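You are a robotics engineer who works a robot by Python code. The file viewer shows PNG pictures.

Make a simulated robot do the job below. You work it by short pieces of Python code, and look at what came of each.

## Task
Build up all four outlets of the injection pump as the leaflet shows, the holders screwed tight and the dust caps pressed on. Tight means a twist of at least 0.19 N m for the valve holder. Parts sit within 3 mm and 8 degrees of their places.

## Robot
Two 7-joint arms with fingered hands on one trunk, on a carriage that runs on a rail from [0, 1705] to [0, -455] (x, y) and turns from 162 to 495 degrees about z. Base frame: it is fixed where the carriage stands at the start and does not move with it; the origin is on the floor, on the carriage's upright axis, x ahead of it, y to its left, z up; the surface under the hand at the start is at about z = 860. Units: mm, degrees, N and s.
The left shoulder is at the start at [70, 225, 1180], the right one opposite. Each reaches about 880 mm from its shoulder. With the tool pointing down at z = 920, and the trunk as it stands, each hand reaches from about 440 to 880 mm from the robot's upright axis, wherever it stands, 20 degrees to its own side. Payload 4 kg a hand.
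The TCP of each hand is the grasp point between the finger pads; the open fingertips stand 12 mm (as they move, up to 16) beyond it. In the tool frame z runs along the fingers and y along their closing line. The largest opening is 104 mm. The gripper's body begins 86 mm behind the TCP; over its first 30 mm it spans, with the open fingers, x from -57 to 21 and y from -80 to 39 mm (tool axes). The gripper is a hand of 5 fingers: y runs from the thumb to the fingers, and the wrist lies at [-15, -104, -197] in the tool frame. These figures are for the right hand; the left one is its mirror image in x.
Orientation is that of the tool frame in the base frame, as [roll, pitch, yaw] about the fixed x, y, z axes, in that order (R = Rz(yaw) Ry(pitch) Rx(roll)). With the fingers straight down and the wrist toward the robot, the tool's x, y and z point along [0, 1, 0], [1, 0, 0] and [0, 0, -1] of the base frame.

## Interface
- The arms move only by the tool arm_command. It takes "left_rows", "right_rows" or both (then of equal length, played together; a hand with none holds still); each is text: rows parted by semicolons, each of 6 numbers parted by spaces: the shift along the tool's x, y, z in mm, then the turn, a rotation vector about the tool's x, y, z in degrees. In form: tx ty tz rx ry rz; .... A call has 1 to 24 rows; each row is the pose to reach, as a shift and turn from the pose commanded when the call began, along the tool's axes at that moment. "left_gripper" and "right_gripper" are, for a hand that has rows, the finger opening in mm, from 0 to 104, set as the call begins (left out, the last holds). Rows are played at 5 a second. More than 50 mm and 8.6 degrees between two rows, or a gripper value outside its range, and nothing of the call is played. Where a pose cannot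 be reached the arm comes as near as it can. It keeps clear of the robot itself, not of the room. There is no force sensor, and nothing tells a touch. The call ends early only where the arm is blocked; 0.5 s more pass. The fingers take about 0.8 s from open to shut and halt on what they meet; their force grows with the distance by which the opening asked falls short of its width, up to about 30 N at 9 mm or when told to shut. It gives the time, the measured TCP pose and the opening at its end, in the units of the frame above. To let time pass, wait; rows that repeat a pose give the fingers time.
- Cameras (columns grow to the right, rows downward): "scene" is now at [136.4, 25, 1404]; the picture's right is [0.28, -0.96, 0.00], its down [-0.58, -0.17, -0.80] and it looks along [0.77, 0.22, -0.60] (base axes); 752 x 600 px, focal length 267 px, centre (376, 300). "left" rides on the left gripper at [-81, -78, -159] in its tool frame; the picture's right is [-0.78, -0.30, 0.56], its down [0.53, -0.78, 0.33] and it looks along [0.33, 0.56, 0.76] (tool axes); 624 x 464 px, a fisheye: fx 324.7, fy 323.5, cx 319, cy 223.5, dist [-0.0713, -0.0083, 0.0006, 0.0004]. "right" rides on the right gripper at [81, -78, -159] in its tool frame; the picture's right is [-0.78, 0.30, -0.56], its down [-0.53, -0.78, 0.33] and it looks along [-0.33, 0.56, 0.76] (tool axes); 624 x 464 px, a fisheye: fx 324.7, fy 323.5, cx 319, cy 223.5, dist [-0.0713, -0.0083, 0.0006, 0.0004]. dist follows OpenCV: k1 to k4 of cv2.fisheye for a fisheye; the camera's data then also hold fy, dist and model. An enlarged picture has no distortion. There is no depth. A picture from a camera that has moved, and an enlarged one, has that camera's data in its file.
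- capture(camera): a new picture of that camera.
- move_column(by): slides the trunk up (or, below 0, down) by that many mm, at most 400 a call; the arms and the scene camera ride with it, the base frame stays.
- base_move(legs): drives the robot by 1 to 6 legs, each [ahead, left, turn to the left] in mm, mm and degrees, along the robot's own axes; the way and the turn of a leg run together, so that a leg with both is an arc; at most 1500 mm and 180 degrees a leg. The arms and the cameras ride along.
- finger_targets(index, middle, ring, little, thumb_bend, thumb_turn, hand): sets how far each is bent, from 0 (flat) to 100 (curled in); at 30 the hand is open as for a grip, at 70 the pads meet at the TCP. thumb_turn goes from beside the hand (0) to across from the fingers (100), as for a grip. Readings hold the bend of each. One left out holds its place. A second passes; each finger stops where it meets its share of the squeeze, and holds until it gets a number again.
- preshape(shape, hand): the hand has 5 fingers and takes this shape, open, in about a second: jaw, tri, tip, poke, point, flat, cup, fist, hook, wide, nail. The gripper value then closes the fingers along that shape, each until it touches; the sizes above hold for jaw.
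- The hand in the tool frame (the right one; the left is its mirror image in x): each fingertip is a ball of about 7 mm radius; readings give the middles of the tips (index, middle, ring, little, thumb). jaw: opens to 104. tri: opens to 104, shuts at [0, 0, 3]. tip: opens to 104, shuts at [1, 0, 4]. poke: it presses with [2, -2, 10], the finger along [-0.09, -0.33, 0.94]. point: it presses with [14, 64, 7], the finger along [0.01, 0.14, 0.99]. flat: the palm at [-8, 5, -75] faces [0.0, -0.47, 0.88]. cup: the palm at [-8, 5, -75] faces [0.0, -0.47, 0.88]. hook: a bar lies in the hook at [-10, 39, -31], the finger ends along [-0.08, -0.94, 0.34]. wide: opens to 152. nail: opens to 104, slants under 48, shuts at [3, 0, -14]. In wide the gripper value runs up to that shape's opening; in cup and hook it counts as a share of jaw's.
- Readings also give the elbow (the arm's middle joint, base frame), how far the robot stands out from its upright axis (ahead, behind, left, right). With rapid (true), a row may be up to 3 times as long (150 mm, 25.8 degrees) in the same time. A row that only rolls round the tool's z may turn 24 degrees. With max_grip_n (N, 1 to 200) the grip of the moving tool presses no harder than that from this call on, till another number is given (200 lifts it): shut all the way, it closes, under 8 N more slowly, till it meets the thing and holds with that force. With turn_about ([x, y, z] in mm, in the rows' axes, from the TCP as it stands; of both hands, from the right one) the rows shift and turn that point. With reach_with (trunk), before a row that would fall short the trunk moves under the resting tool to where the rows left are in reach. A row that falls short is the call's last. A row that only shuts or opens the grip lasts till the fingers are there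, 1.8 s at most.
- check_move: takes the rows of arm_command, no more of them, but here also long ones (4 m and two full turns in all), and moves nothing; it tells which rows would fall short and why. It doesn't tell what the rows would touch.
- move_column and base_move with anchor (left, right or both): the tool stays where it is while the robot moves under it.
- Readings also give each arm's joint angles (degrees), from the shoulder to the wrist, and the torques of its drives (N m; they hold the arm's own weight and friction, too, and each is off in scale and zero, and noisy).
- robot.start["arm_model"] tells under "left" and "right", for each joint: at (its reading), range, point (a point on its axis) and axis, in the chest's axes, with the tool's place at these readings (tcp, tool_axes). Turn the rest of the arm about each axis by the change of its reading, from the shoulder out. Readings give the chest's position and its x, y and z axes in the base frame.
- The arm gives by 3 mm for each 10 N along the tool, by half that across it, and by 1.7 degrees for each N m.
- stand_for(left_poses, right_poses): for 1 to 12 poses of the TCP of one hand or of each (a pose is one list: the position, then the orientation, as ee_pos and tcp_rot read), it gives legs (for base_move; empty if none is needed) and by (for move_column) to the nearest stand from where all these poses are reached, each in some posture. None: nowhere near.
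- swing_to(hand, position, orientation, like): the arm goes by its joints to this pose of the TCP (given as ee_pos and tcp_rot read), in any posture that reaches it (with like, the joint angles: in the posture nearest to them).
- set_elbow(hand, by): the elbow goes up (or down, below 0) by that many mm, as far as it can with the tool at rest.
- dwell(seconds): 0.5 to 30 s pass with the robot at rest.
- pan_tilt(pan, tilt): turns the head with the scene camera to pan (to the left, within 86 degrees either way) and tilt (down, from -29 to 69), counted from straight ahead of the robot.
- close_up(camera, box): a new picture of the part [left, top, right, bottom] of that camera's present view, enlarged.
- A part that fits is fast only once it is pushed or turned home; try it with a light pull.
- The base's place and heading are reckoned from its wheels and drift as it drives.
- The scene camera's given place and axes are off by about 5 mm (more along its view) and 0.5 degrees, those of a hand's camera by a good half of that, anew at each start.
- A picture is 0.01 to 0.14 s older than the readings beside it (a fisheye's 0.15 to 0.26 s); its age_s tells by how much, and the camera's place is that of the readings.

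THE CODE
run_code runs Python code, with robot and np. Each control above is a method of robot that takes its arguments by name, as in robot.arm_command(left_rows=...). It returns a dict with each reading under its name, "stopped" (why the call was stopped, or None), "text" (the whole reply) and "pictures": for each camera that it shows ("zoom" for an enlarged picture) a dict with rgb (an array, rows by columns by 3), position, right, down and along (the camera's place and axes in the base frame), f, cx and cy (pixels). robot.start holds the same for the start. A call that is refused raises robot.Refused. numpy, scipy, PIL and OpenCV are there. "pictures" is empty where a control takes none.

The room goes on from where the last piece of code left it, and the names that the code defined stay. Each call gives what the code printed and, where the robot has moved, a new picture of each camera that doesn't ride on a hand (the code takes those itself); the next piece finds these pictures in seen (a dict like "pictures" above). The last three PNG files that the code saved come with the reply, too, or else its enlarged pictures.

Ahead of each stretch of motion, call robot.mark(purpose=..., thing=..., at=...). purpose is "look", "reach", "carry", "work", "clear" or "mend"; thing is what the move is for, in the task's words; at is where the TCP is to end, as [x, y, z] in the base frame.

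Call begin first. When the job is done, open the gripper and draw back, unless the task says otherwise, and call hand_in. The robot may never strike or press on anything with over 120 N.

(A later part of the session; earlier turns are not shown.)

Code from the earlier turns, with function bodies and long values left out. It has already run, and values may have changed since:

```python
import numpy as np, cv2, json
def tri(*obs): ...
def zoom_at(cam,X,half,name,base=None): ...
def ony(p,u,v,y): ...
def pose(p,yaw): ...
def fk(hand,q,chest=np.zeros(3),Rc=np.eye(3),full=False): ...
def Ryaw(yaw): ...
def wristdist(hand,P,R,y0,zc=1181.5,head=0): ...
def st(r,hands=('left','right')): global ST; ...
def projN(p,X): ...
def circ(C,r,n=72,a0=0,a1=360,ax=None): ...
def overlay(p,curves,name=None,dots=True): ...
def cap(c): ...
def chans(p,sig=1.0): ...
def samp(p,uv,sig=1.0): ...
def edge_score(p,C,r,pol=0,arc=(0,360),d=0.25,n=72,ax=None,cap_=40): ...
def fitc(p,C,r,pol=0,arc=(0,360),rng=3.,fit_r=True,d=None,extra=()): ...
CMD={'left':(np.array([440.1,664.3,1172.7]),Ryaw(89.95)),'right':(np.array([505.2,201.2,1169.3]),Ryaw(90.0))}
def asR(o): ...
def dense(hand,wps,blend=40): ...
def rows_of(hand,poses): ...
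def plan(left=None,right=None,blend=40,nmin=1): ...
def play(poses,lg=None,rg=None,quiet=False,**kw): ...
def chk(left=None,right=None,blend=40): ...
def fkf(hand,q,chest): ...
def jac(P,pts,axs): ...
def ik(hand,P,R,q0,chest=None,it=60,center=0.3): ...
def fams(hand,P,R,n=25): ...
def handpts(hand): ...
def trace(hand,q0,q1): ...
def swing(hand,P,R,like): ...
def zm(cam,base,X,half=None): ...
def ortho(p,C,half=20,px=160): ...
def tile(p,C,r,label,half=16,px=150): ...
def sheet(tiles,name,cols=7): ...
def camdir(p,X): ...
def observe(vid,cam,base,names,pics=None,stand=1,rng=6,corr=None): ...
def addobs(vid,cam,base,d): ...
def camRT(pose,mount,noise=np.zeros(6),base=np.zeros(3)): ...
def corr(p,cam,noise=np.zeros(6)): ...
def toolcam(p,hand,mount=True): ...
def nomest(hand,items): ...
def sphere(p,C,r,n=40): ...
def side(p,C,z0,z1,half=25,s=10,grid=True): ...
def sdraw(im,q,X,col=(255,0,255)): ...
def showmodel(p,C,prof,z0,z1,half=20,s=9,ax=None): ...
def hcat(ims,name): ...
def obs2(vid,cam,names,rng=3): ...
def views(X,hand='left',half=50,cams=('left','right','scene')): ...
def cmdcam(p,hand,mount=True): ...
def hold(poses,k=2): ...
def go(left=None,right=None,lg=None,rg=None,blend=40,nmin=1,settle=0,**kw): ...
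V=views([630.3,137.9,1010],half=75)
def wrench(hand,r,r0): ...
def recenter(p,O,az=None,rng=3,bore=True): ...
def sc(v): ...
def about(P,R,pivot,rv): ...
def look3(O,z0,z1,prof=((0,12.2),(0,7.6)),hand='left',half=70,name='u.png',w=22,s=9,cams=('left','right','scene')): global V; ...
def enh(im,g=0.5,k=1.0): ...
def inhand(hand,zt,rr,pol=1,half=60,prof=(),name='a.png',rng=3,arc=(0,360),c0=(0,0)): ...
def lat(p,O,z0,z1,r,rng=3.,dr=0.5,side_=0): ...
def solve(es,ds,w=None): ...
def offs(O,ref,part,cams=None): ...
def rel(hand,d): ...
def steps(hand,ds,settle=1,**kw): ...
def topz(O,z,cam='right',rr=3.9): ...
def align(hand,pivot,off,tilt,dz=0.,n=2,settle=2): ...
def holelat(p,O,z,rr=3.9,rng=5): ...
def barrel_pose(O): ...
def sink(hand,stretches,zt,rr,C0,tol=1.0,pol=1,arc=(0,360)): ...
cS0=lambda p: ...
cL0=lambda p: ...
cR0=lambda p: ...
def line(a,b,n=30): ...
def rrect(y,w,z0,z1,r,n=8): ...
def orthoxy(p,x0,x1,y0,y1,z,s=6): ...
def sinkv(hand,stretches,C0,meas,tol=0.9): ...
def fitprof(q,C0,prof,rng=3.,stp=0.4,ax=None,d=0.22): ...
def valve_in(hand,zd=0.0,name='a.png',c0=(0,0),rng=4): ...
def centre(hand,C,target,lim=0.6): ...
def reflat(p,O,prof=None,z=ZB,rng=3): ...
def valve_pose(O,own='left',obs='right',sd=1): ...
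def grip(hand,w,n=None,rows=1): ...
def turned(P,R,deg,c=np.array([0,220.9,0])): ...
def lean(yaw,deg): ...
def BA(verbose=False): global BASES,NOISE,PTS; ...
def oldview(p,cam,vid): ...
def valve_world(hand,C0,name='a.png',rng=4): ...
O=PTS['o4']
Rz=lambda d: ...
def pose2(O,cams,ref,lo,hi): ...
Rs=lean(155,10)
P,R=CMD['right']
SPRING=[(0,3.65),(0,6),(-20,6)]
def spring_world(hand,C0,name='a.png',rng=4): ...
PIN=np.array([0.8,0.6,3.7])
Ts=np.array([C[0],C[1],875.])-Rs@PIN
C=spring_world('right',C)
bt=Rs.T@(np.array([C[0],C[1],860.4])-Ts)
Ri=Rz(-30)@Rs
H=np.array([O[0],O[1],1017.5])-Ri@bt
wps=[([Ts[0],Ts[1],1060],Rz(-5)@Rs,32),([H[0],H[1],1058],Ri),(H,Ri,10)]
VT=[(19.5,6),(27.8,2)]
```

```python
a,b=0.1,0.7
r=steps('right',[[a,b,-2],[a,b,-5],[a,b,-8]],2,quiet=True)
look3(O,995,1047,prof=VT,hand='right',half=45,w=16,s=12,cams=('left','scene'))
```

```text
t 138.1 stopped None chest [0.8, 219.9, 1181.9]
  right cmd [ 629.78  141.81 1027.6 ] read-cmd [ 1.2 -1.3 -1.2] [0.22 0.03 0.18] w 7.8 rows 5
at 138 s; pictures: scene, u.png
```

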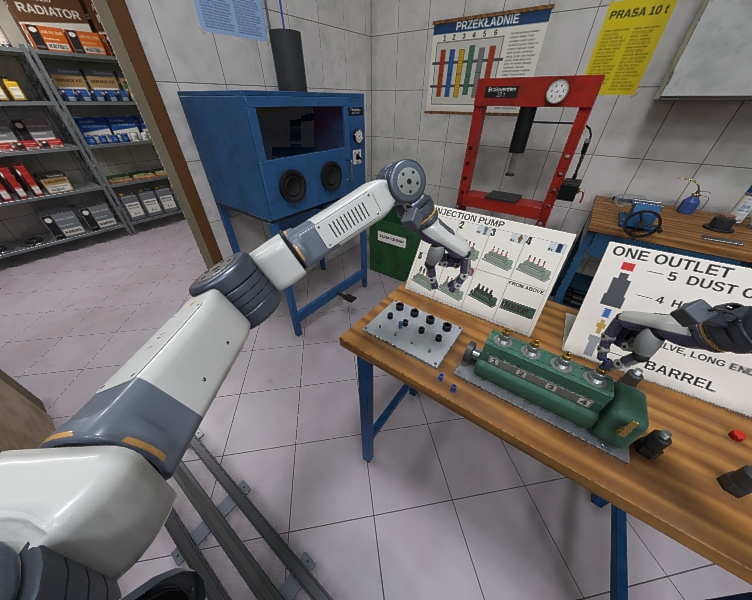

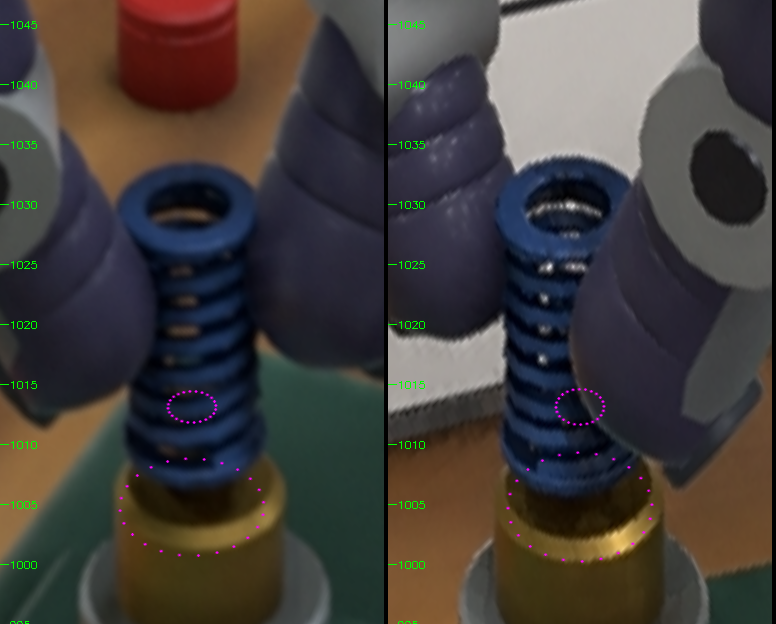

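```python
r=steps('right',[[-.1,-.3,-2],[-.2,-.5,-3.7]],0,quiet=True)
robot.mark(purpose='clear',thing='spring in outlet 4',at=[float(x) for x in CMD['right'][0]])
r=grip('right',28)
SS=[(19.5,6),(39.5,6),(39.5,3.65)]
look3(O,995,1047,prof=SS,hand='right',half=45,w=16,s=12,cams=('left','scene'))
pl=corr(zm('left',corr(cap('left'),'left'),[645,578,880],45),'left'); ps=corr(zm('scene',corr(cap('scene'),'scene'),[645,578,880]),'scene')
cv=[circ([651,576,882],9,24),circ([651,576,882],4,12),circ(PTS['sT'],6,24)]
hcat([overlay(pl,cv),overlay(ps,cv)],'a.png')
```

```text
t 138.8 stopped None chest [0.8, 219.9, 1181.8]
  right cmd [ 629.58  141.31 1023.9 ] read-cmd [-0.1 -1.   0.3] [ 0.28 -0.05  0.16] w 7.8 rows 2
t 140.4 stopped None chest [0.8, 219.9, 1181.9]
  right cmd [ 629.58  141.31 1023.9 ] read-cmd [-0.1 -0.9  0.3] [0.22 0.03 0.18] w 26.7 rows 1
[[-0.3, 21.1, 4.5], [-8.5, -4.7, -48.7], [-24.6, -7.3, -56.9], [-35.2, -7.7, -61.3], [0.1, -22.2, 3.2]] [58.0, 94.0, 95.0, 97.0, 59.0, 100.0]
at 140 s; pictures: scene, u.png, a.png
```

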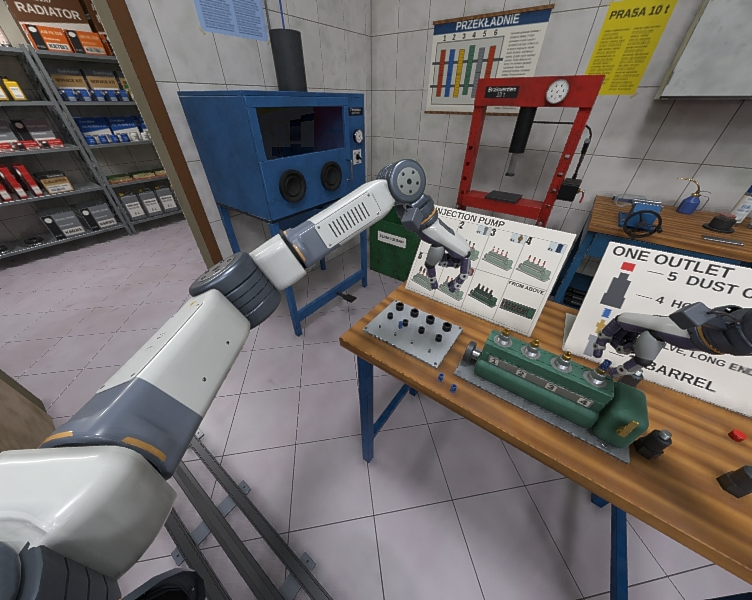

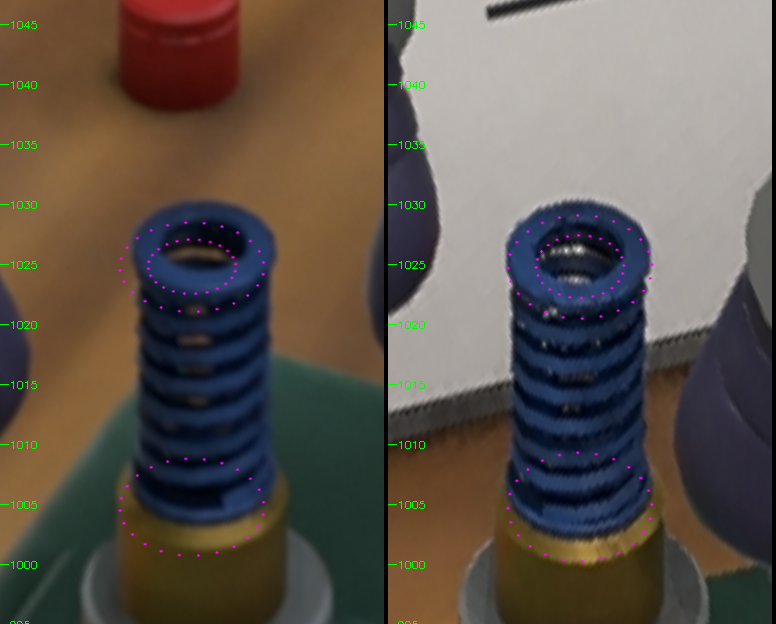

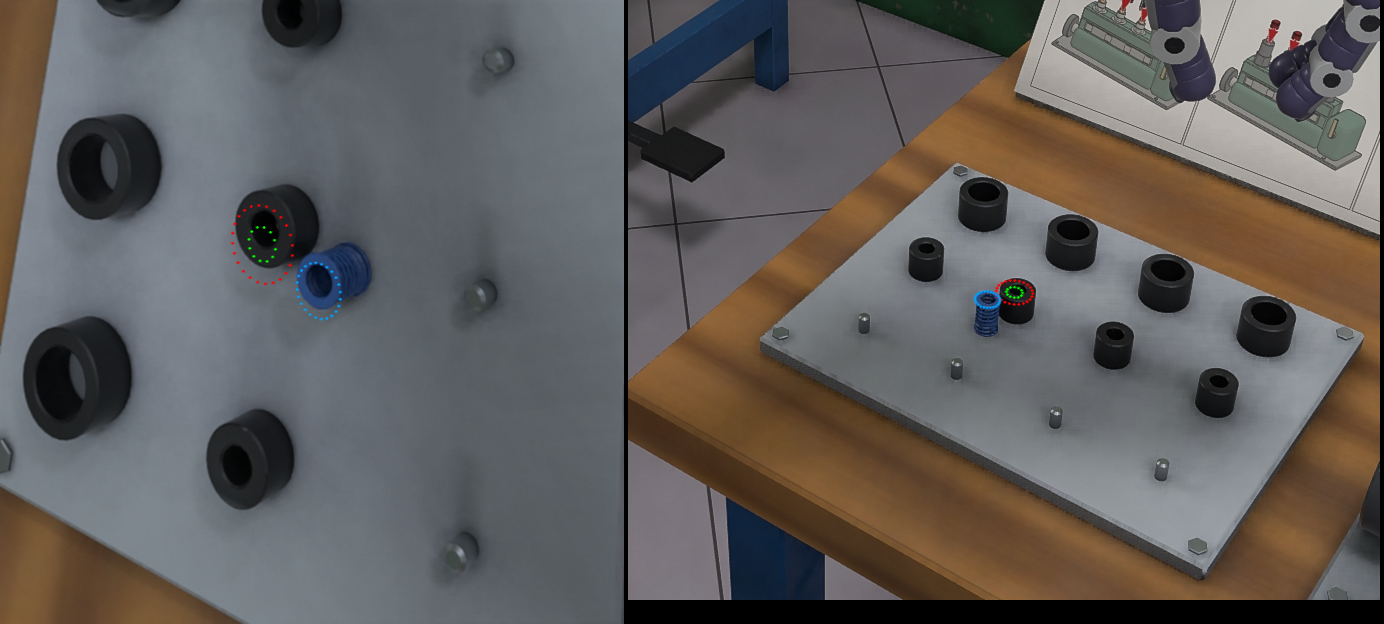

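```python
robot.mark(purpose='reach',thing='spring in front of the pump',at=[526,369,878.5])
r=robot.preshape(shape='tip',hand='left'); st(r,[])
PINL=np.array([-0.8,0.4,3.7]); RL=lean(55,-10)
B=PTS['sF2']; Ts=np.array([B[0],B[1],875.])-RL@PINL
P,R=CMD['right']
wl=[([Ts[0],Ts[1]+5,985],RL),([Ts[0],Ts[1],920],RL,35),(Ts,RL,14)]
wr=[([P[0],P[1],1062],R,20),([601,-13,1095],145)]
chk(left=wl,right=wr,blend=15)
r=go(left=wl,right=wr,lg=24,blend=[15,10],settle=1)
C=spring_world('left',B)
```

```text
t 141.3 stopped None chest [0.8, 219.9, 1181.9]
rows 10
every row is in reach
left fingertips at the last pose, as now bent (base frame): [[574.0, 336.0, 877.0], [533.0, 385.0, 922.0], [540.0, 402.0, 929.0], [546.0, 412.0, 934.0], [478.0, 403.0, 877.0]]
right fingertips at the last pose, as now bent (base frame): [[614.0, 3.0, 1090.0], [606.0, -22.0, 1141.0], [618.0, -34.0, 1150.0], [627.0, -41.0, 1156.0], [589.0, -32.0, 1091.0]]
t 143.9 stopped None chest [0.2, 222.3, 1186.7]
left [526.8, 369.1, 879.0] [180.0, 10.0, 55.1] w 24.8 q [64.7, 23.6, -74.6, 89.9, 71.1, -56.4, 9.3] elb [218.3, 667.5, 1053.4]
right [599.6, -15.2, 1094.6] [179.6, -0.1, 145.1] w 26.7 q [83.9, 87.4, -65.4, 102.0, 106.1, -72.9, -19.4] elb [292.7, -269.9, 1189.8]
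  left cmd [526.46 370.01 878.5 ] read-cmd [ 0.3 -0.9  0.5] [-0.  -0.   0.1] w 24.8 rows 11
  right cmd [ 601.  -13. 1095.] read-cmd [-1.4 -2.2 -0.4] [ 0.39 -0.15  0.1 ] w 26.7 rows 11
spring [524.92 367.48 880.55] 5.7
at 144 s; pictures: scene, a.png
```

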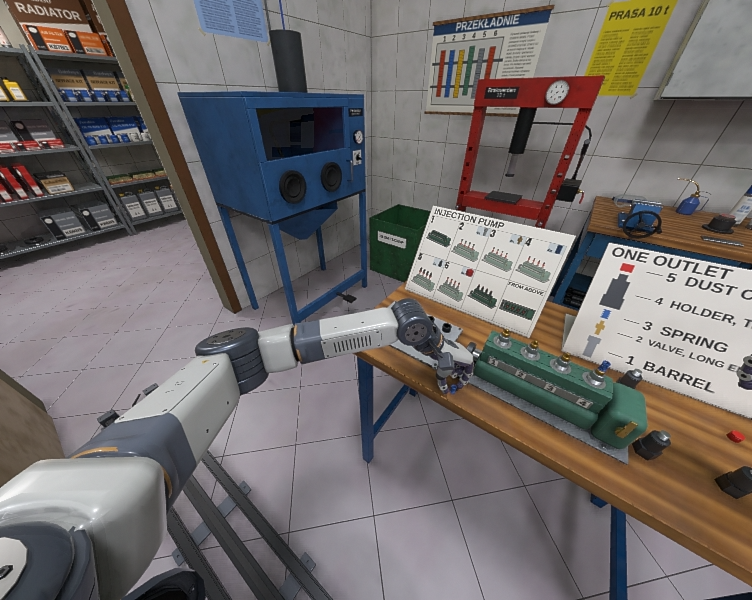

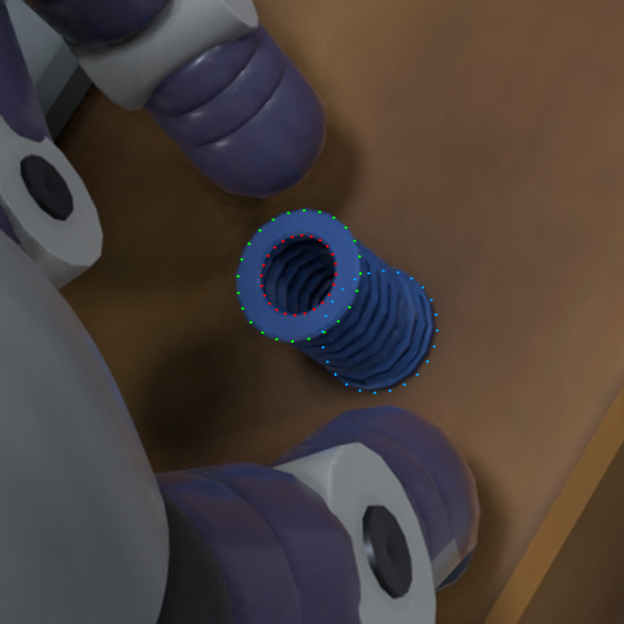

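```python
PINL=np.array([-0.3,0.3,3.7])
def pick_spring(hand,C,R,pin,zp):
    global Ts
    Tn=np.array([C[0],C[1],zp])-R@pin
    if np.linalg.norm(Tn-CMD[hand][0])>0.7: play({hand:[(Tn,R)]*2},**{hand[0]+'g':19},quiet=True)
    Ts=CMD[hand][0].copy(); grip(hand,0,5,3)
    return spring_world(hand,C)
C=pick_spring('left',C,RL,PINL,875.)
O=PTS['o3']; bt=RL.T@(np.array([C[0],C[1],860.4])-Ts); print(bt)
H=np.array([O[0]-.5,O[1]-.5,1017.])-RL@bt
wps=[([Ts[0],Ts[1],1070],RL,32),([H[0]-20,H[1]+25,1066],RL),([H[0],H[1],1056],RL),(H,RL,10)]
robot.mark(purpose='carry',thing='spring to outlet 3',at=[float(x) for x in H])
r=go(left=wps,blend=[55,20,10],settle=2)
look3(O,995,1047,prof=VT,hand='left',half=45,w=16,s=12)
off,tl=pose2(O,('right','scene'),(1007,1011,3.1),(1017,1020,5.9),(1034,1038,5.9))
```

```text
t 144.7 stopped None chest [0.2, 222.4, 1186.7]
  left cmd [525.21 368.42 878.59] read-cmd [-1.5 -1.2 -0.9] [-0.  -0.   0.1] w 19.9 rows 2
t 146.3 stopped None chest [0.2, 222.4, 1186.7]
  left cmd [525.21 368.42 878.59] read-cmd [-1.4 -1.3 -0.7] [-0.  -0.   0.1] w 6.6 rows 3
[[-1.0, 11.2, 4.5], [8.4, -3.3, -55.4], [24.8, -6.9, -62.2], [35.6, -6.0, -68.1], [0.4, -12.7, 3.0]] [66.0, 98.0, 100.0, 100.0, 67.0, 100.0]
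spring [525.2  367.9  880.55] 4.9
[ 2.73104431  0.29189113 17.99077364]
t 149.7 stopped None chest [0.5, 222.4, 1187.2]
left [630.1, 200.4, 1036.8] [180.0, 10.0, 55.1] w 6.6 q [91.8, -9.6, -84.3, 53.6, 91.8, -57.5, 10.4] elb [324.0, 503.7, 1197.9]
  left cmd [ 629.18  199.08 1035.19] read-cmd [0.9 1.3 1.6] [-0.  -0.   0.1] w 6.6 rows 16
  right: ref 1.56 r 3.20 low -0.20 r 5.75 high 1.70 r 5.95
  scene: ref 0.66 r 3.00 low -3.64 r 5.90 high 3.50 r 5.75
  offset [0.52 4.28] lean deg [ -6.3 -22.6]
at 150 s; pictures: scene, a.png, u.png
```

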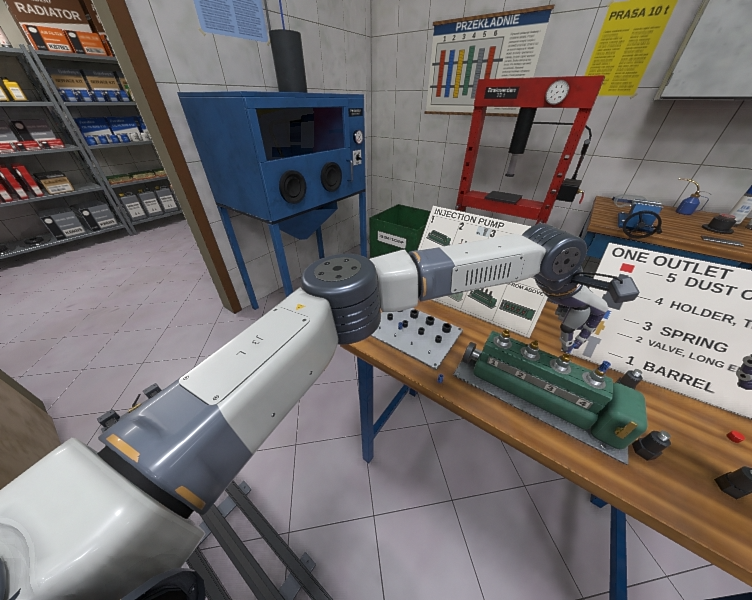

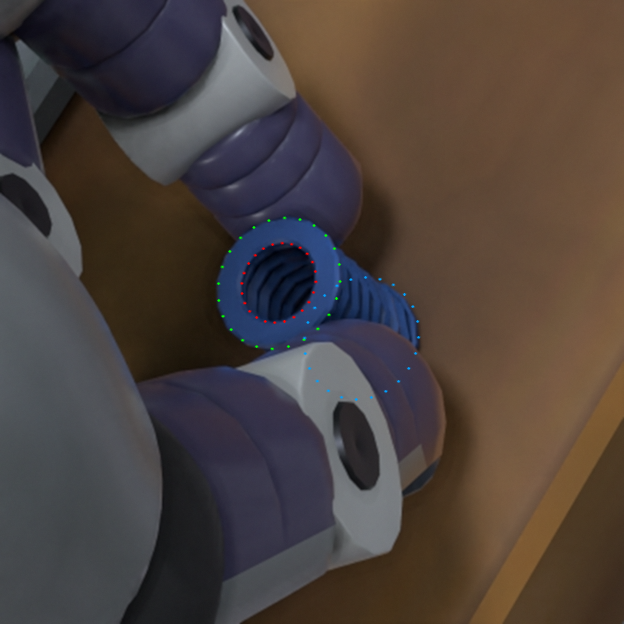

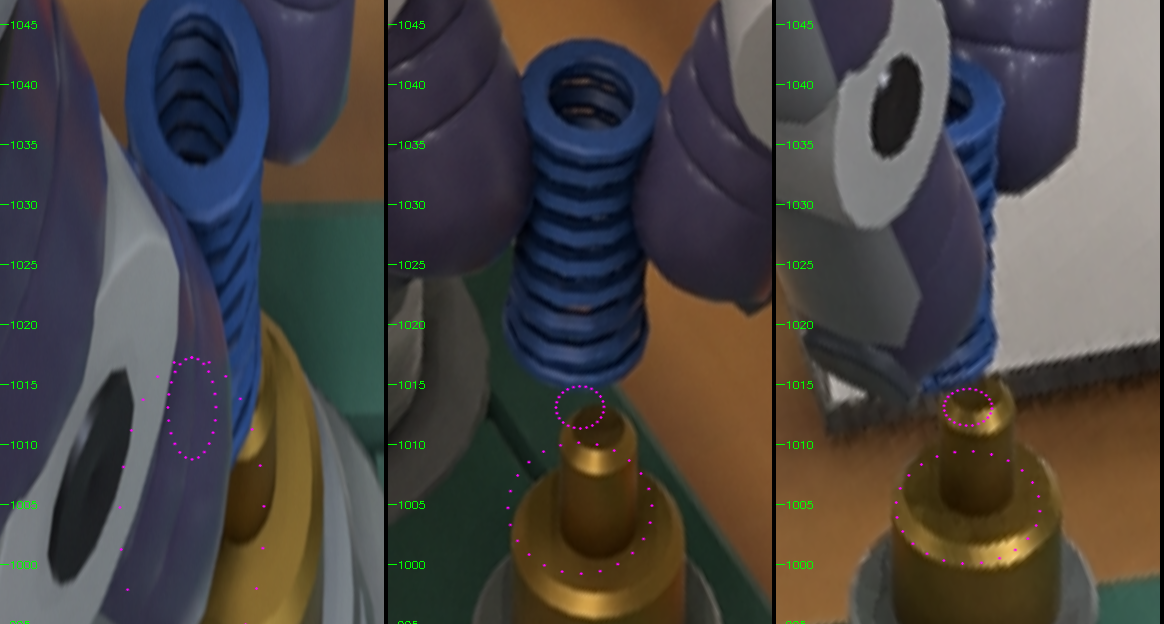

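```python
r=align('left',[O[0]+.3,O[1]+4.1,1018],[0.26,4.1],[0.058,-0.036],dz=-2)
def spring_pose(O,zb):
    es=[];ds=[];ls=[]
    for c,sd in (('right',0),('scene',1),('left',1)):
        a0,r0_,e=lat(V[c],O,1000,1004,7.05,dr=0.1 if c!='left' else 0,side_=1 if c=='left' else 0,rng=4.5)
        a1,r1,_=lat(V[c],O,zb-.5,zb+2,5.95,dr=0,rng=6,side_=sd); a2,r2,_=lat(V[c],O,zb+18,zb+21,5.95,dr=0,rng=6,side_=sd)
        print(f'  {c}: ref {a0:.2f} low {a1:.2f} high {a2:.2f} e',e.round(2)); es.append(e); ds.append(a1-a0); ls.append((a2-a1)/19)
    off,rs_=solve(es[:2],ds[:2]); tl,_=solve(es[:2],ls[:2]); print('  offset',off.round(2),'lean deg',np.degrees(tl).round(1)); return off,tl
look3(O,995,1047,prof=VT,hand='left',half=45,w=16,s=12); off,tl=spring_pose(O,1016)
```

```text
t 150.9 stopped None chest [0.1, 220.7, 1186.9]
  left cmd [ 627.92  195.6  1033.25] read-cmd [ 0.5 -1.5  0.8] [-0.14  0.05  0.19] w 6.5 rows 4
  right: ref 1.54 low 0.74 high 5.98 e [ 0.86 -0.52]
  scene: ref 0.60 low 1.54 high -3.16 e [-0.19 -0.98]
  left: ref 1.54 low -2.04 high 2.36 e [-0.02 -1.  ]
  offset [-1.36 -0.7 ] lean deg [24.3  9.8]
at 151 s; pictures: scene, u.png
```

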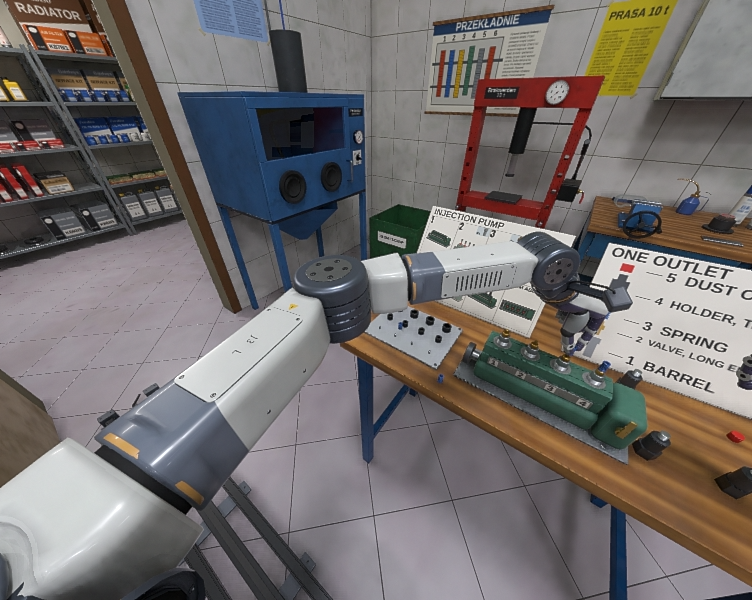

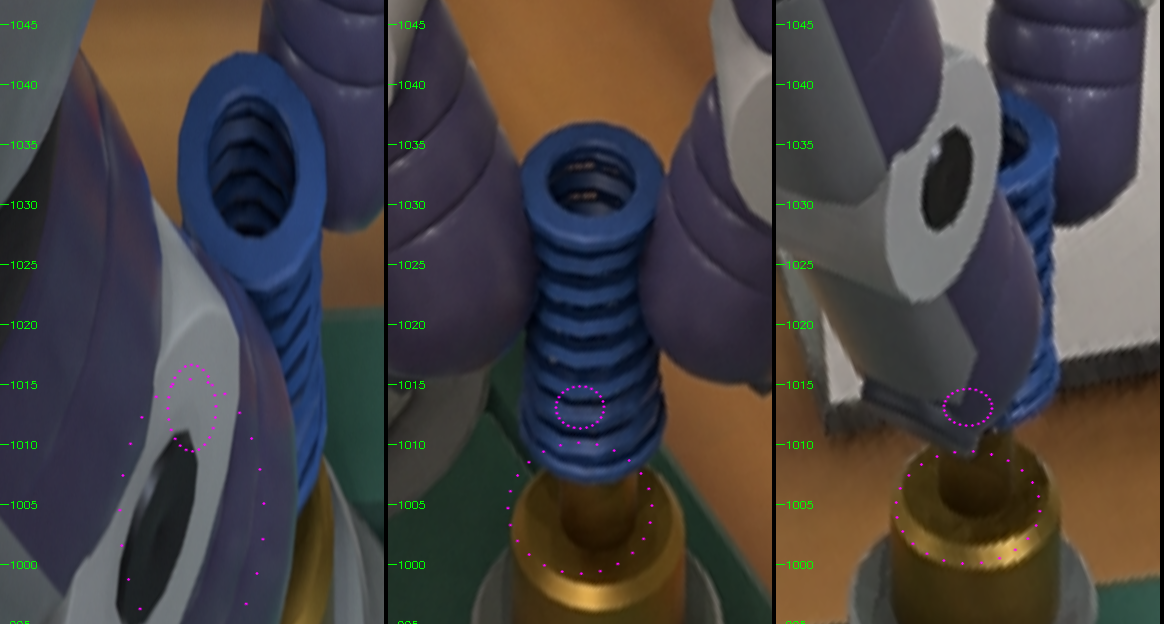

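```python
a,b=0.9,0.7
r=steps('left',[[a,b,0],[a,b,-1],[a,b,-3],[a,b,-5.5]],2,quiet=True)
look3(O,995,1047,prof=VT,hand='left',half=45,w=16,s=12)
```

```text
t 152.2 stopped None chest [-0.0, 220.6, 1187.0]
  left cmd [ 628.82  196.3  1027.75] read-cmd [ 0.8  0.2 -1.2] [-0.06 -0.01  0.19] w 6.5 rows 6
at 152 s; pictures: scene, u.png
```

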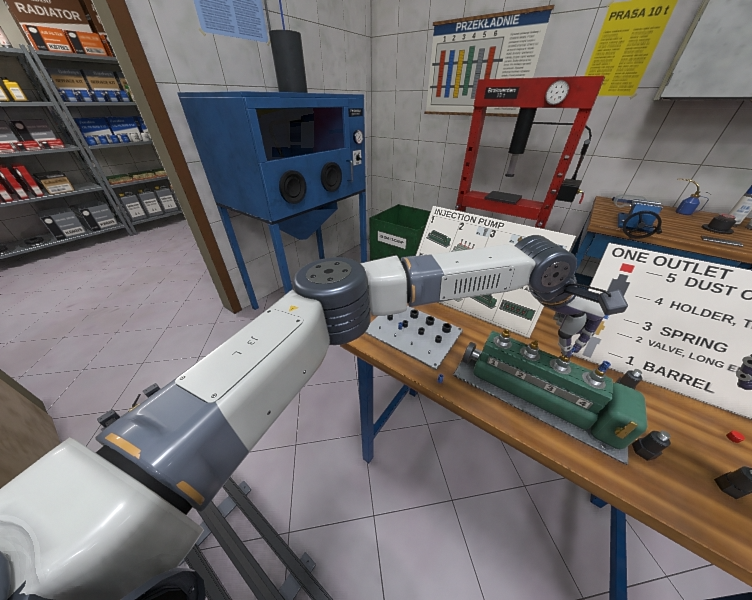

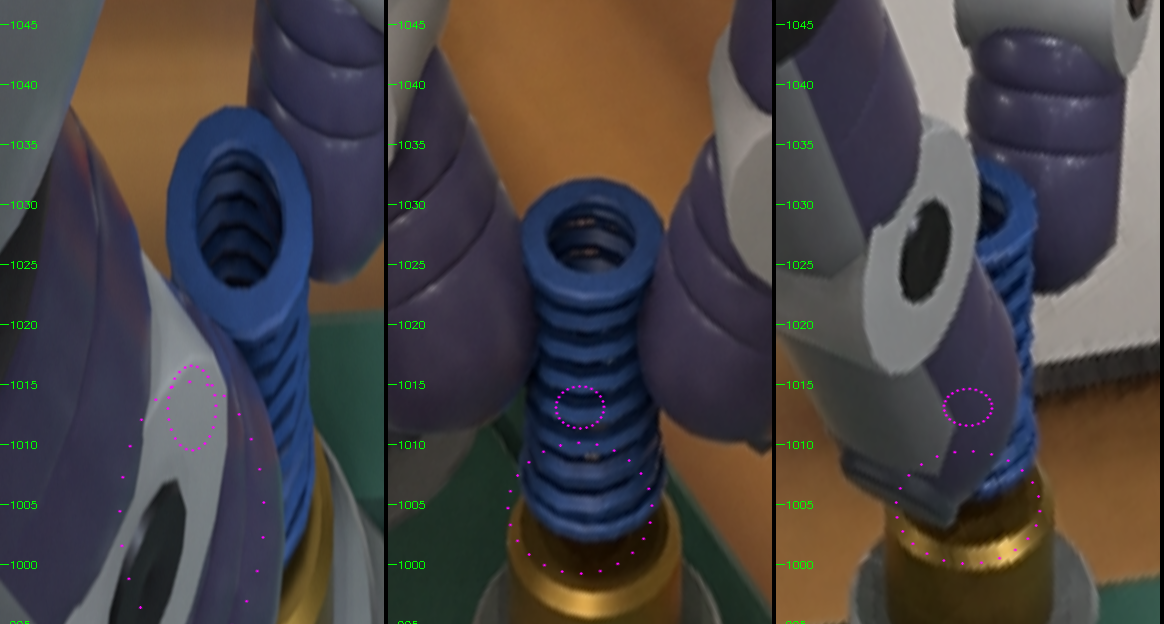

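```python
r=steps('left',[[0,-.3,-2],[0,-.4,-3.4]],0,quiet=True)
robot.mark(purpose='clear',thing='spring in outlet 3',at=[float(x) for x in CMD['left'][0]])
r=grip('left',26)
look3(O,995,1047,prof=SS,hand='left',half=45,w=16,s=12)
B=PTS['sF1']+[-1,-1,0]; Tn=np.array([B[0],B[1],875.])-RL@PINL
P,R=CMD['left']
robot.mark(purpose='reach',thing='spring in front of the tray',at=[float(x) for x in Tn])
r=go(left=[([P[0],P[1],1062],R,20),([555,330,1062],RL),([Tn[0],Tn[1],990],RL),([Tn[0],Tn[1],920],RL,35),(Tn,RL,14)],blend=[14,40,30,10],settle=1)
C=spring_world('left',B)
```

```text
t 153.0 stopped None chest [-0.0, 220.7, 1187.0]
  left cmd [ 628.82  195.9  1024.35] read-cmd [ 0.5  0.1 -0.3] [-0.06 -0.01  0.19] w 6.5 rows 2
t 154.5 stopped None chest [-0.0, 220.7, 1187.0]
  left cmd [ 628.82  195.9  1024.35] read-cmd [ 0.6  0.2 -0.1] [-0.06 -0.01  0.19] w 25.7 rows 1
[[-0.6, 21.1, 4.1], [9.2, -3.4, -48.0], [24.9, -5.6, -56.6], [35.9, -7.4, -62.8], [-0.1, -20.5, 3.0]] [59.0, 93.0, 96.0, 97.0, 60.0, 100.0]
t 157.8 stopped None chest [0.1, 220.6, 1186.9]
left [536.6, 404.9, 877.5] [-180.0, 10.1, 55.4] w 25.7 q [77.0, 27.6, -91.2, 86.9, 85.8, -44.4, 5.1] elb [221.0, 693.7, 1117.3]
  left cmd [536.41 405.85 878.59] read-cmd [ 0.2 -1.  -1.1] [-0.08  0.06  0.4 ] w 25.7 rows 15
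spring [537.94 403.35 880.64] 5.5
at 158 s; pictures: scene, u.png, a.png
```

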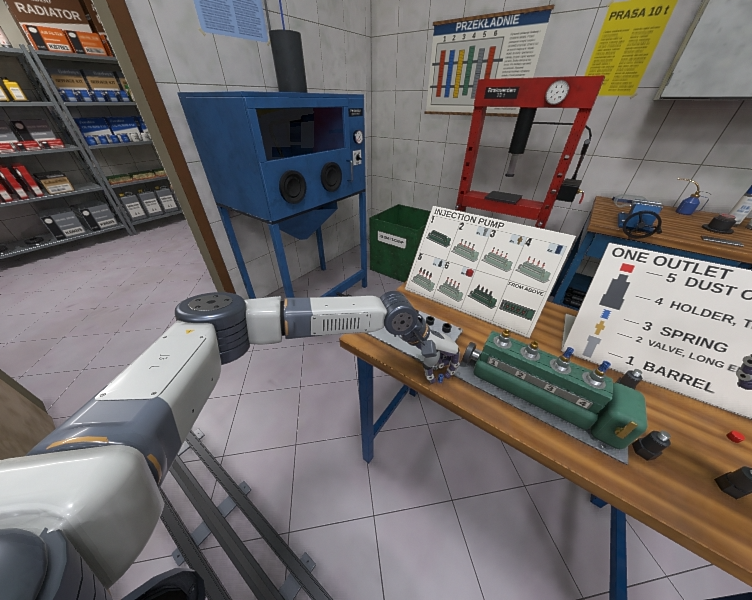

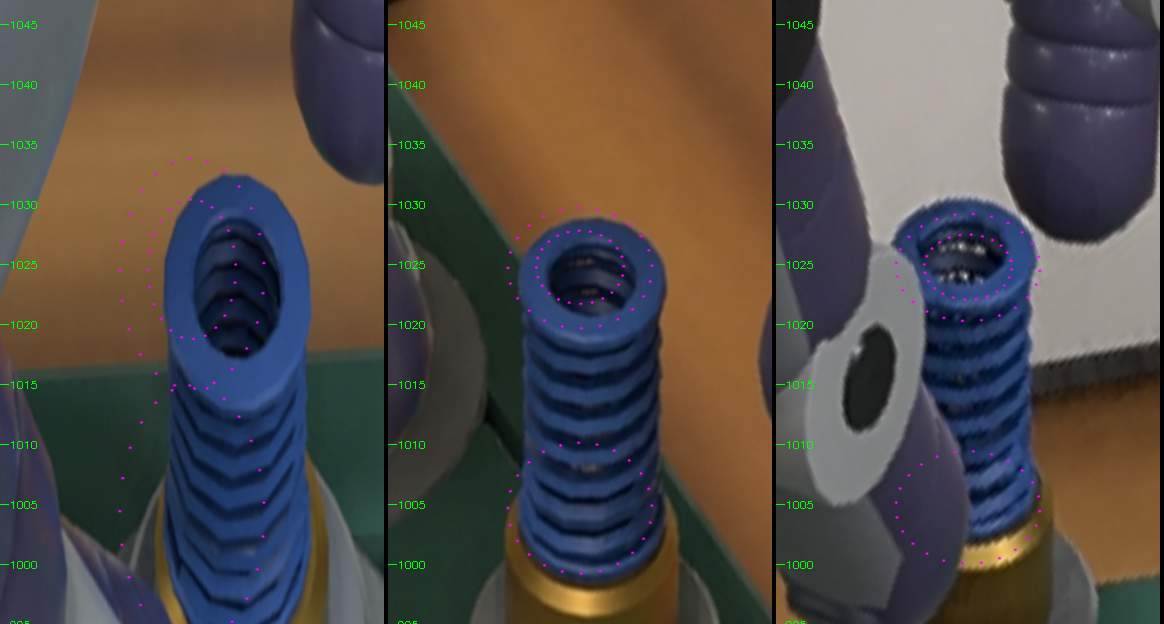

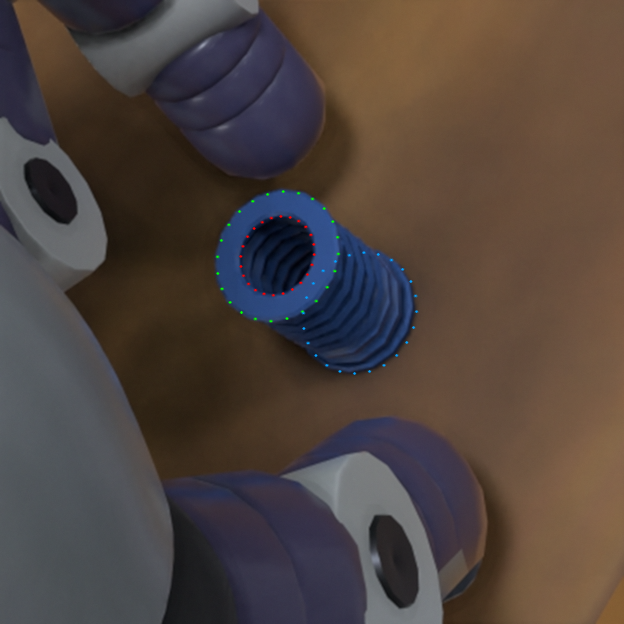

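```python
C=pick_spring('left',C,RL,PINL,875.)
O=PTS['o2']; bt=RL.T@(np.array([C[0],C[1],860.4])-Ts); print(bt)
Ri=Rz(-10)@RL; H=np.array([O[0],O[1]-3,1017.])-Ri@bt
wps=[([Ts[0],Ts[1],1070],RL,32),([H[0]-20,H[1]+25,1066],Ri),([H[0],H[1],1056],Ri),(H,Ri,10)]
robot.mark(purpose='carry',thing='spring to outlet 2',at=[float(x) for x in H])
r=go(left=wps,blend=[55,20,10],settle=2)
look3(O,995,1047,prof=VT,hand='left',half=45,w=16,s=12)
```

```text
t 158.7 stopped None chest [-0.0, 220.7, 1187.0]
  left cmd [538.23 404.29 878.59] read-cmd [ 0.3  0.8 -0.6] [-0.08  0.06  0.4 ] w 18.2 rows 2
t 160.3 stopped None chest [-0.0, 220.7, 1187.0]
  left cmd [538.23 404.29 878.59] read-cmd [ 0.4  0.7 -0.3] [-0.08  0.06  0.4 ] w 11.5 rows 3
[[-1.1, 9.9, 4.8], [9.3, -3.3, -53.3], [24.6, -6.8, -62.0], [36.1, -6.8, -67.9], [0.6, -12.5, 2.0]] [67.0, 98.0, 100.0, 100.0, 65.0, 100.0]
spring [537.94 403.5  880.64] 5.0
[ 2.35521092  0.21290026 18.05704321]
t 163.6 stopped None chest [-0.5, 221.3, 1185.3]
left [629.7, 255.7, 1035.9] [-179.8, 9.7, 45.3] w 11.5 q [92.0, -4.3, -84.9, 51.6, 103.9, -60.2, -9.4] elb [318.2, 530.0, 1198.2]
  left cmd [ 629.87  254.48 1035.19] read-cmd [-0.2  1.2  0.7] [ 0.35 -0.07  0.27] w 11.5 rows 16
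at 164 s; pictures: scene, a.png, u.png
```

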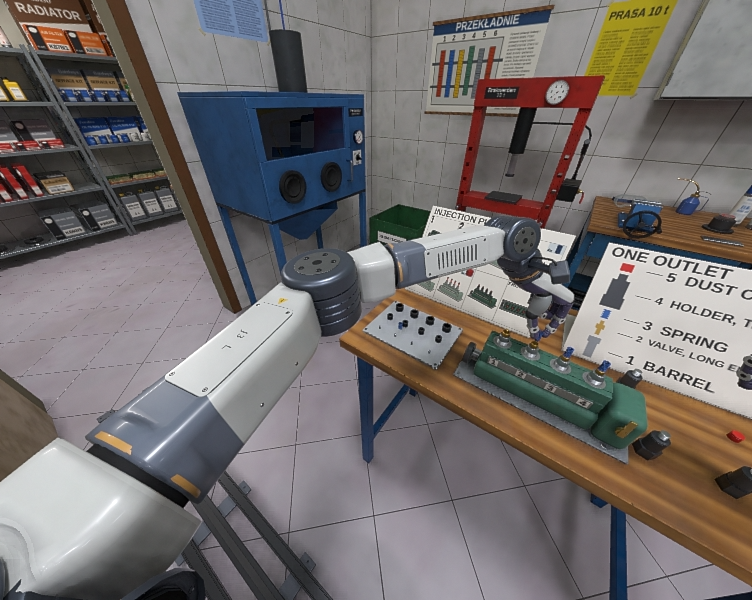

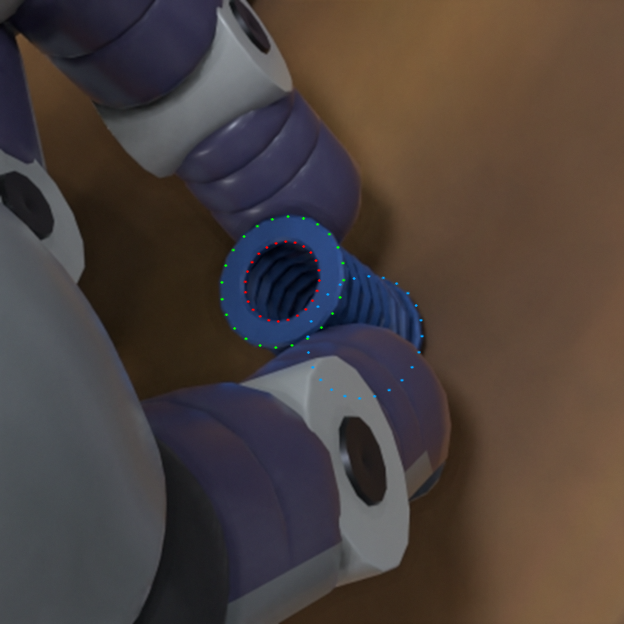

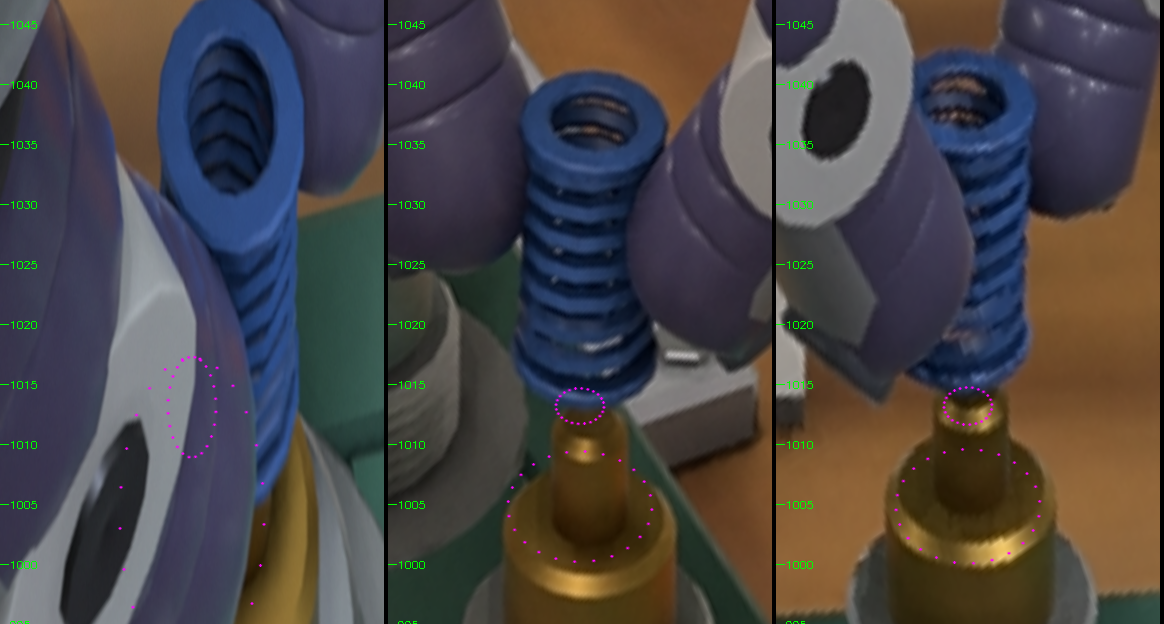

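```python
a,b=0,-0.9
r=steps('left',[[a,b,-2],[a,b,-5],[a,b,-8]],2,quiet=True)
look3(O,995,1047,prof=VT,hand='left',half=45,w=16,s=12,cams=('right','scene'))
```

```text
t 164.7 stopped None chest [-0.4, 221.3, 1185.2]
  left cmd [ 629.87  253.58 1027.19] read-cmd [-0.9 -0.5 -0.1] [ 0.35 -0.07  0.27] w 11.5 rows 5
at 165 s; pictures: scene, u.png
```

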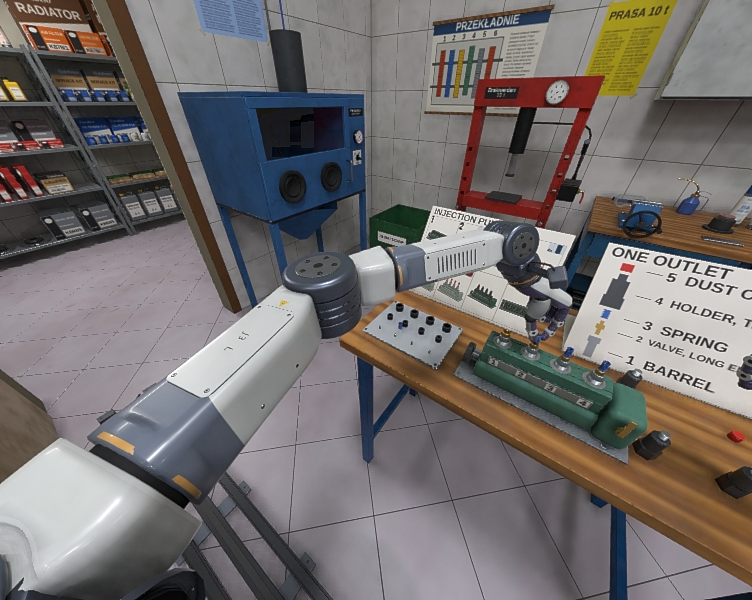

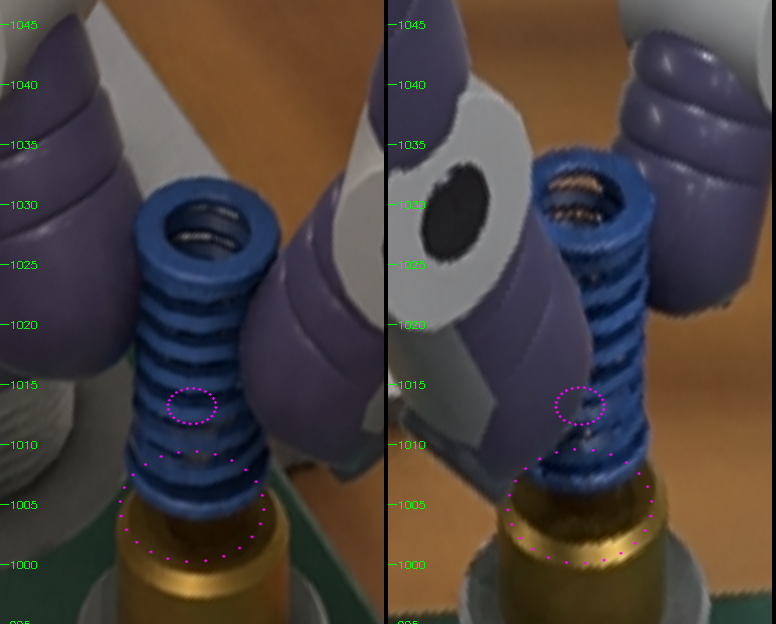

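```python
r=steps('left',[[0,0,-2],[0,0,-3.8]],0,quiet=True)
robot.mark(purpose='clear',thing='spring in outlet 2',at=[float(x) for x in CMD['left'][0]])
r=grip('left',24)
look3(O,995,1047,prof=SS,hand='left',half=45,w=16,s=12,cams=('right','scene'))
RT=lean(133,-10); B=PTS['sT']+[0,-1.5,0]; Tn=np.array([B[0],B[1],886.3])-RT@PINL
P,R=CMD['left']
wps=[([P[0],P[1],1062],R,20),([630,450,1055],lean(100,-10)),([Tn[0],Tn[1],990],RT),([Tn[0],Tn[1],925],RT,35),(Tn,RT,12)]
chk(left=wps,blend=[14,40,30,10])
```

```text
t 165.5 stopped None chest [-0.4, 221.3, 1185.2]
  left cmd [ 629.87  253.58 1023.39] read-cmd [0.5 0.9 0.3] [ 0.35 -0.07  0.27] w 11.5 rows 2
t 166.8 stopped None chest [-0.4, 221.3, 1185.2]
  left cmd [ 629.87  253.58 1023.39] read-cmd [0.4 0.9 0.3] [ 0.35 -0.07  0.27] w 24.5 rows 1
[[-0.5, 18.7, 3.0], [7.7, -4.3, -51.7], [24.2, -7.0, -56.5], [35.7, -8.4, -62.1], [-0.3, -18.4, 3.3]] [60.0, 96.0, 95.0, 97.0, 60.0, 100.0]
rows 20
every row is in reach
left fingertips at the last pose, as now bent (base frame): [[642.0, 591.0, 886.0], [614.0, 588.0, 939.0], [599.0, 599.0, 941.0], [590.0, 607.0, 945.0], [615.0, 565.0, 887.0]]
at 167 s; pictures: scene, u.png
```

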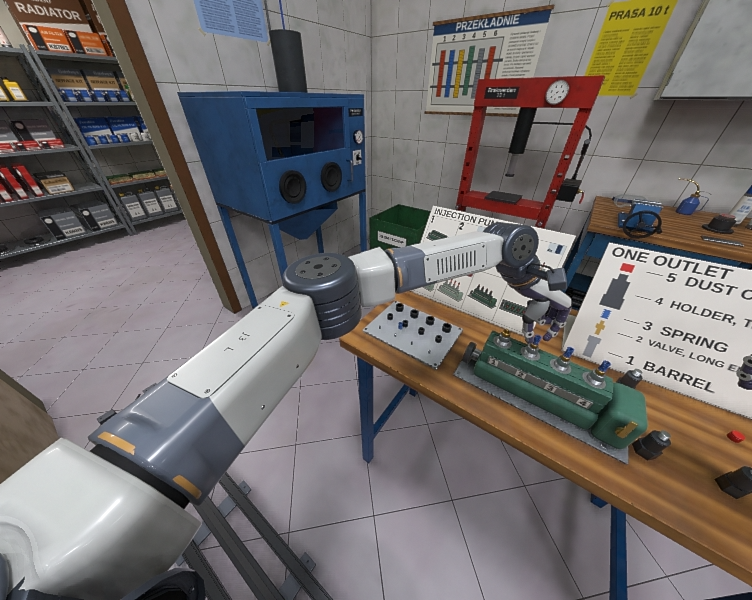

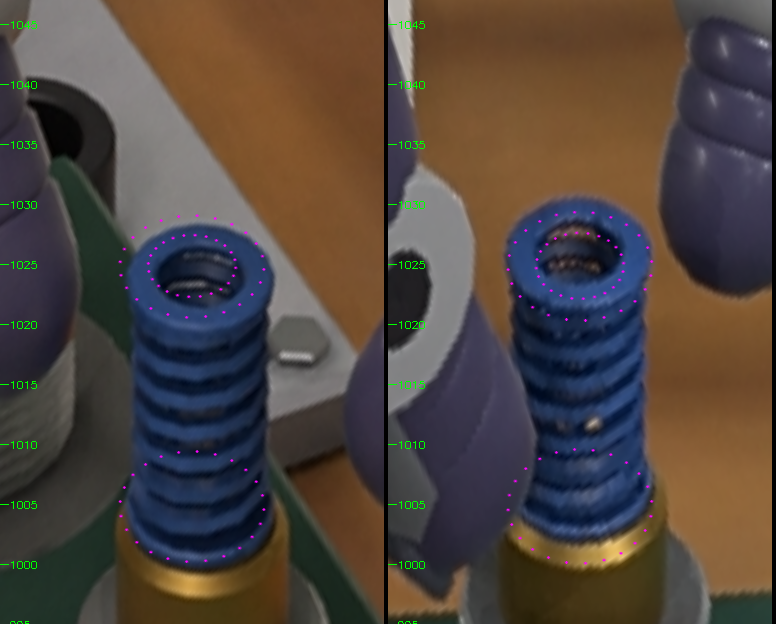

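```python
robot.mark(purpose='reach',thing='spring on the tray',at=[float(x) for x in Tn])
r=go(left=wps,blend=[14,40,30,10],settle=1)
C=spring_world('left',B)
```

```text
t 171.3 stopped None chest [-0.3, 221.2, 1185.6]
left [626.7, 576.1, 891.1] [-179.9, 10.2, 132.9] w 24.6 q [92.4, 22.9, -112.8, 75.4, 57.7, -55.7, 96.0] elb [247.7, 677.4, 1191.9]
  left cmd [629.06 578.12 889.89] read-cmd [-2.4 -2.   1.2] [-0.21 -0.06 -0.12] w 24.6 rows 21
spring [633.92 577.01 890.67] 4.2
at 171 s; pictures: scene, a.png
```

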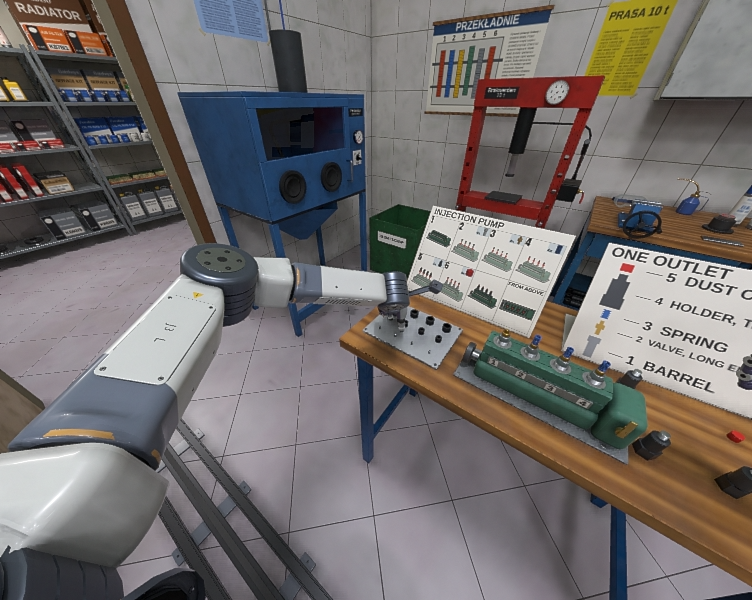

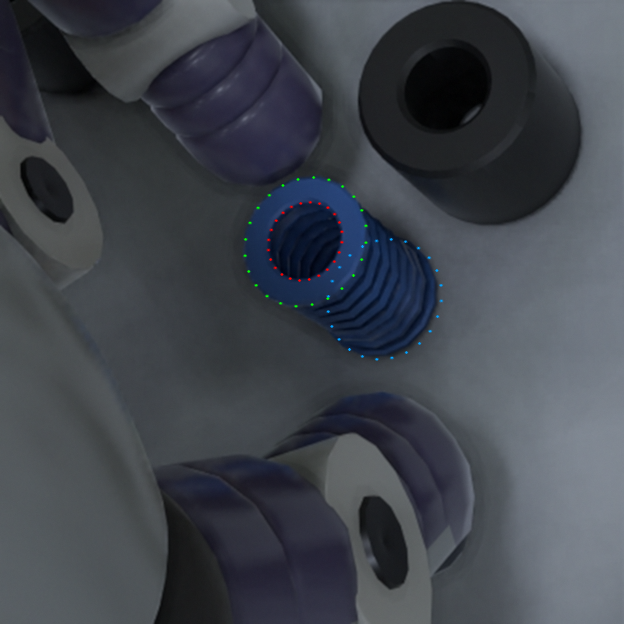

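```python
RT=lean(141,-10)
C=pick_spring('left',C,RT,PINL,885.8)
```

```text
t 172.2 stopped None chest [-0.0, 221.8, 1185.5]
  left cmd [633.   577.36 889.39] read-cmd [-0.6 -0.4  1. ] [0.13 0.16 0.6 ] w 21.0 rows 2
t 174.0 stopped None chest [-0.4, 221.3, 1185.6]
  left cmd [633.   577.36 889.39] read-cmd [-1.6 -1.   1.3] [0.13 0.16 0.4 ] w 6.3 rows 3
[[-0.3, 9.7, 5.3], [9.0, -2.9, -55.3], [25.0, -6.9, -62.7], [36.6, -7.0, -67.7], [-0.3, -11.8, 3.0]] [66.0, 98.0, 100.0, 100.0, 66.0, 100.0]
spring [632.61 576.54 890.67] 2.7
at 174 s; pictures: scene, a.png
```

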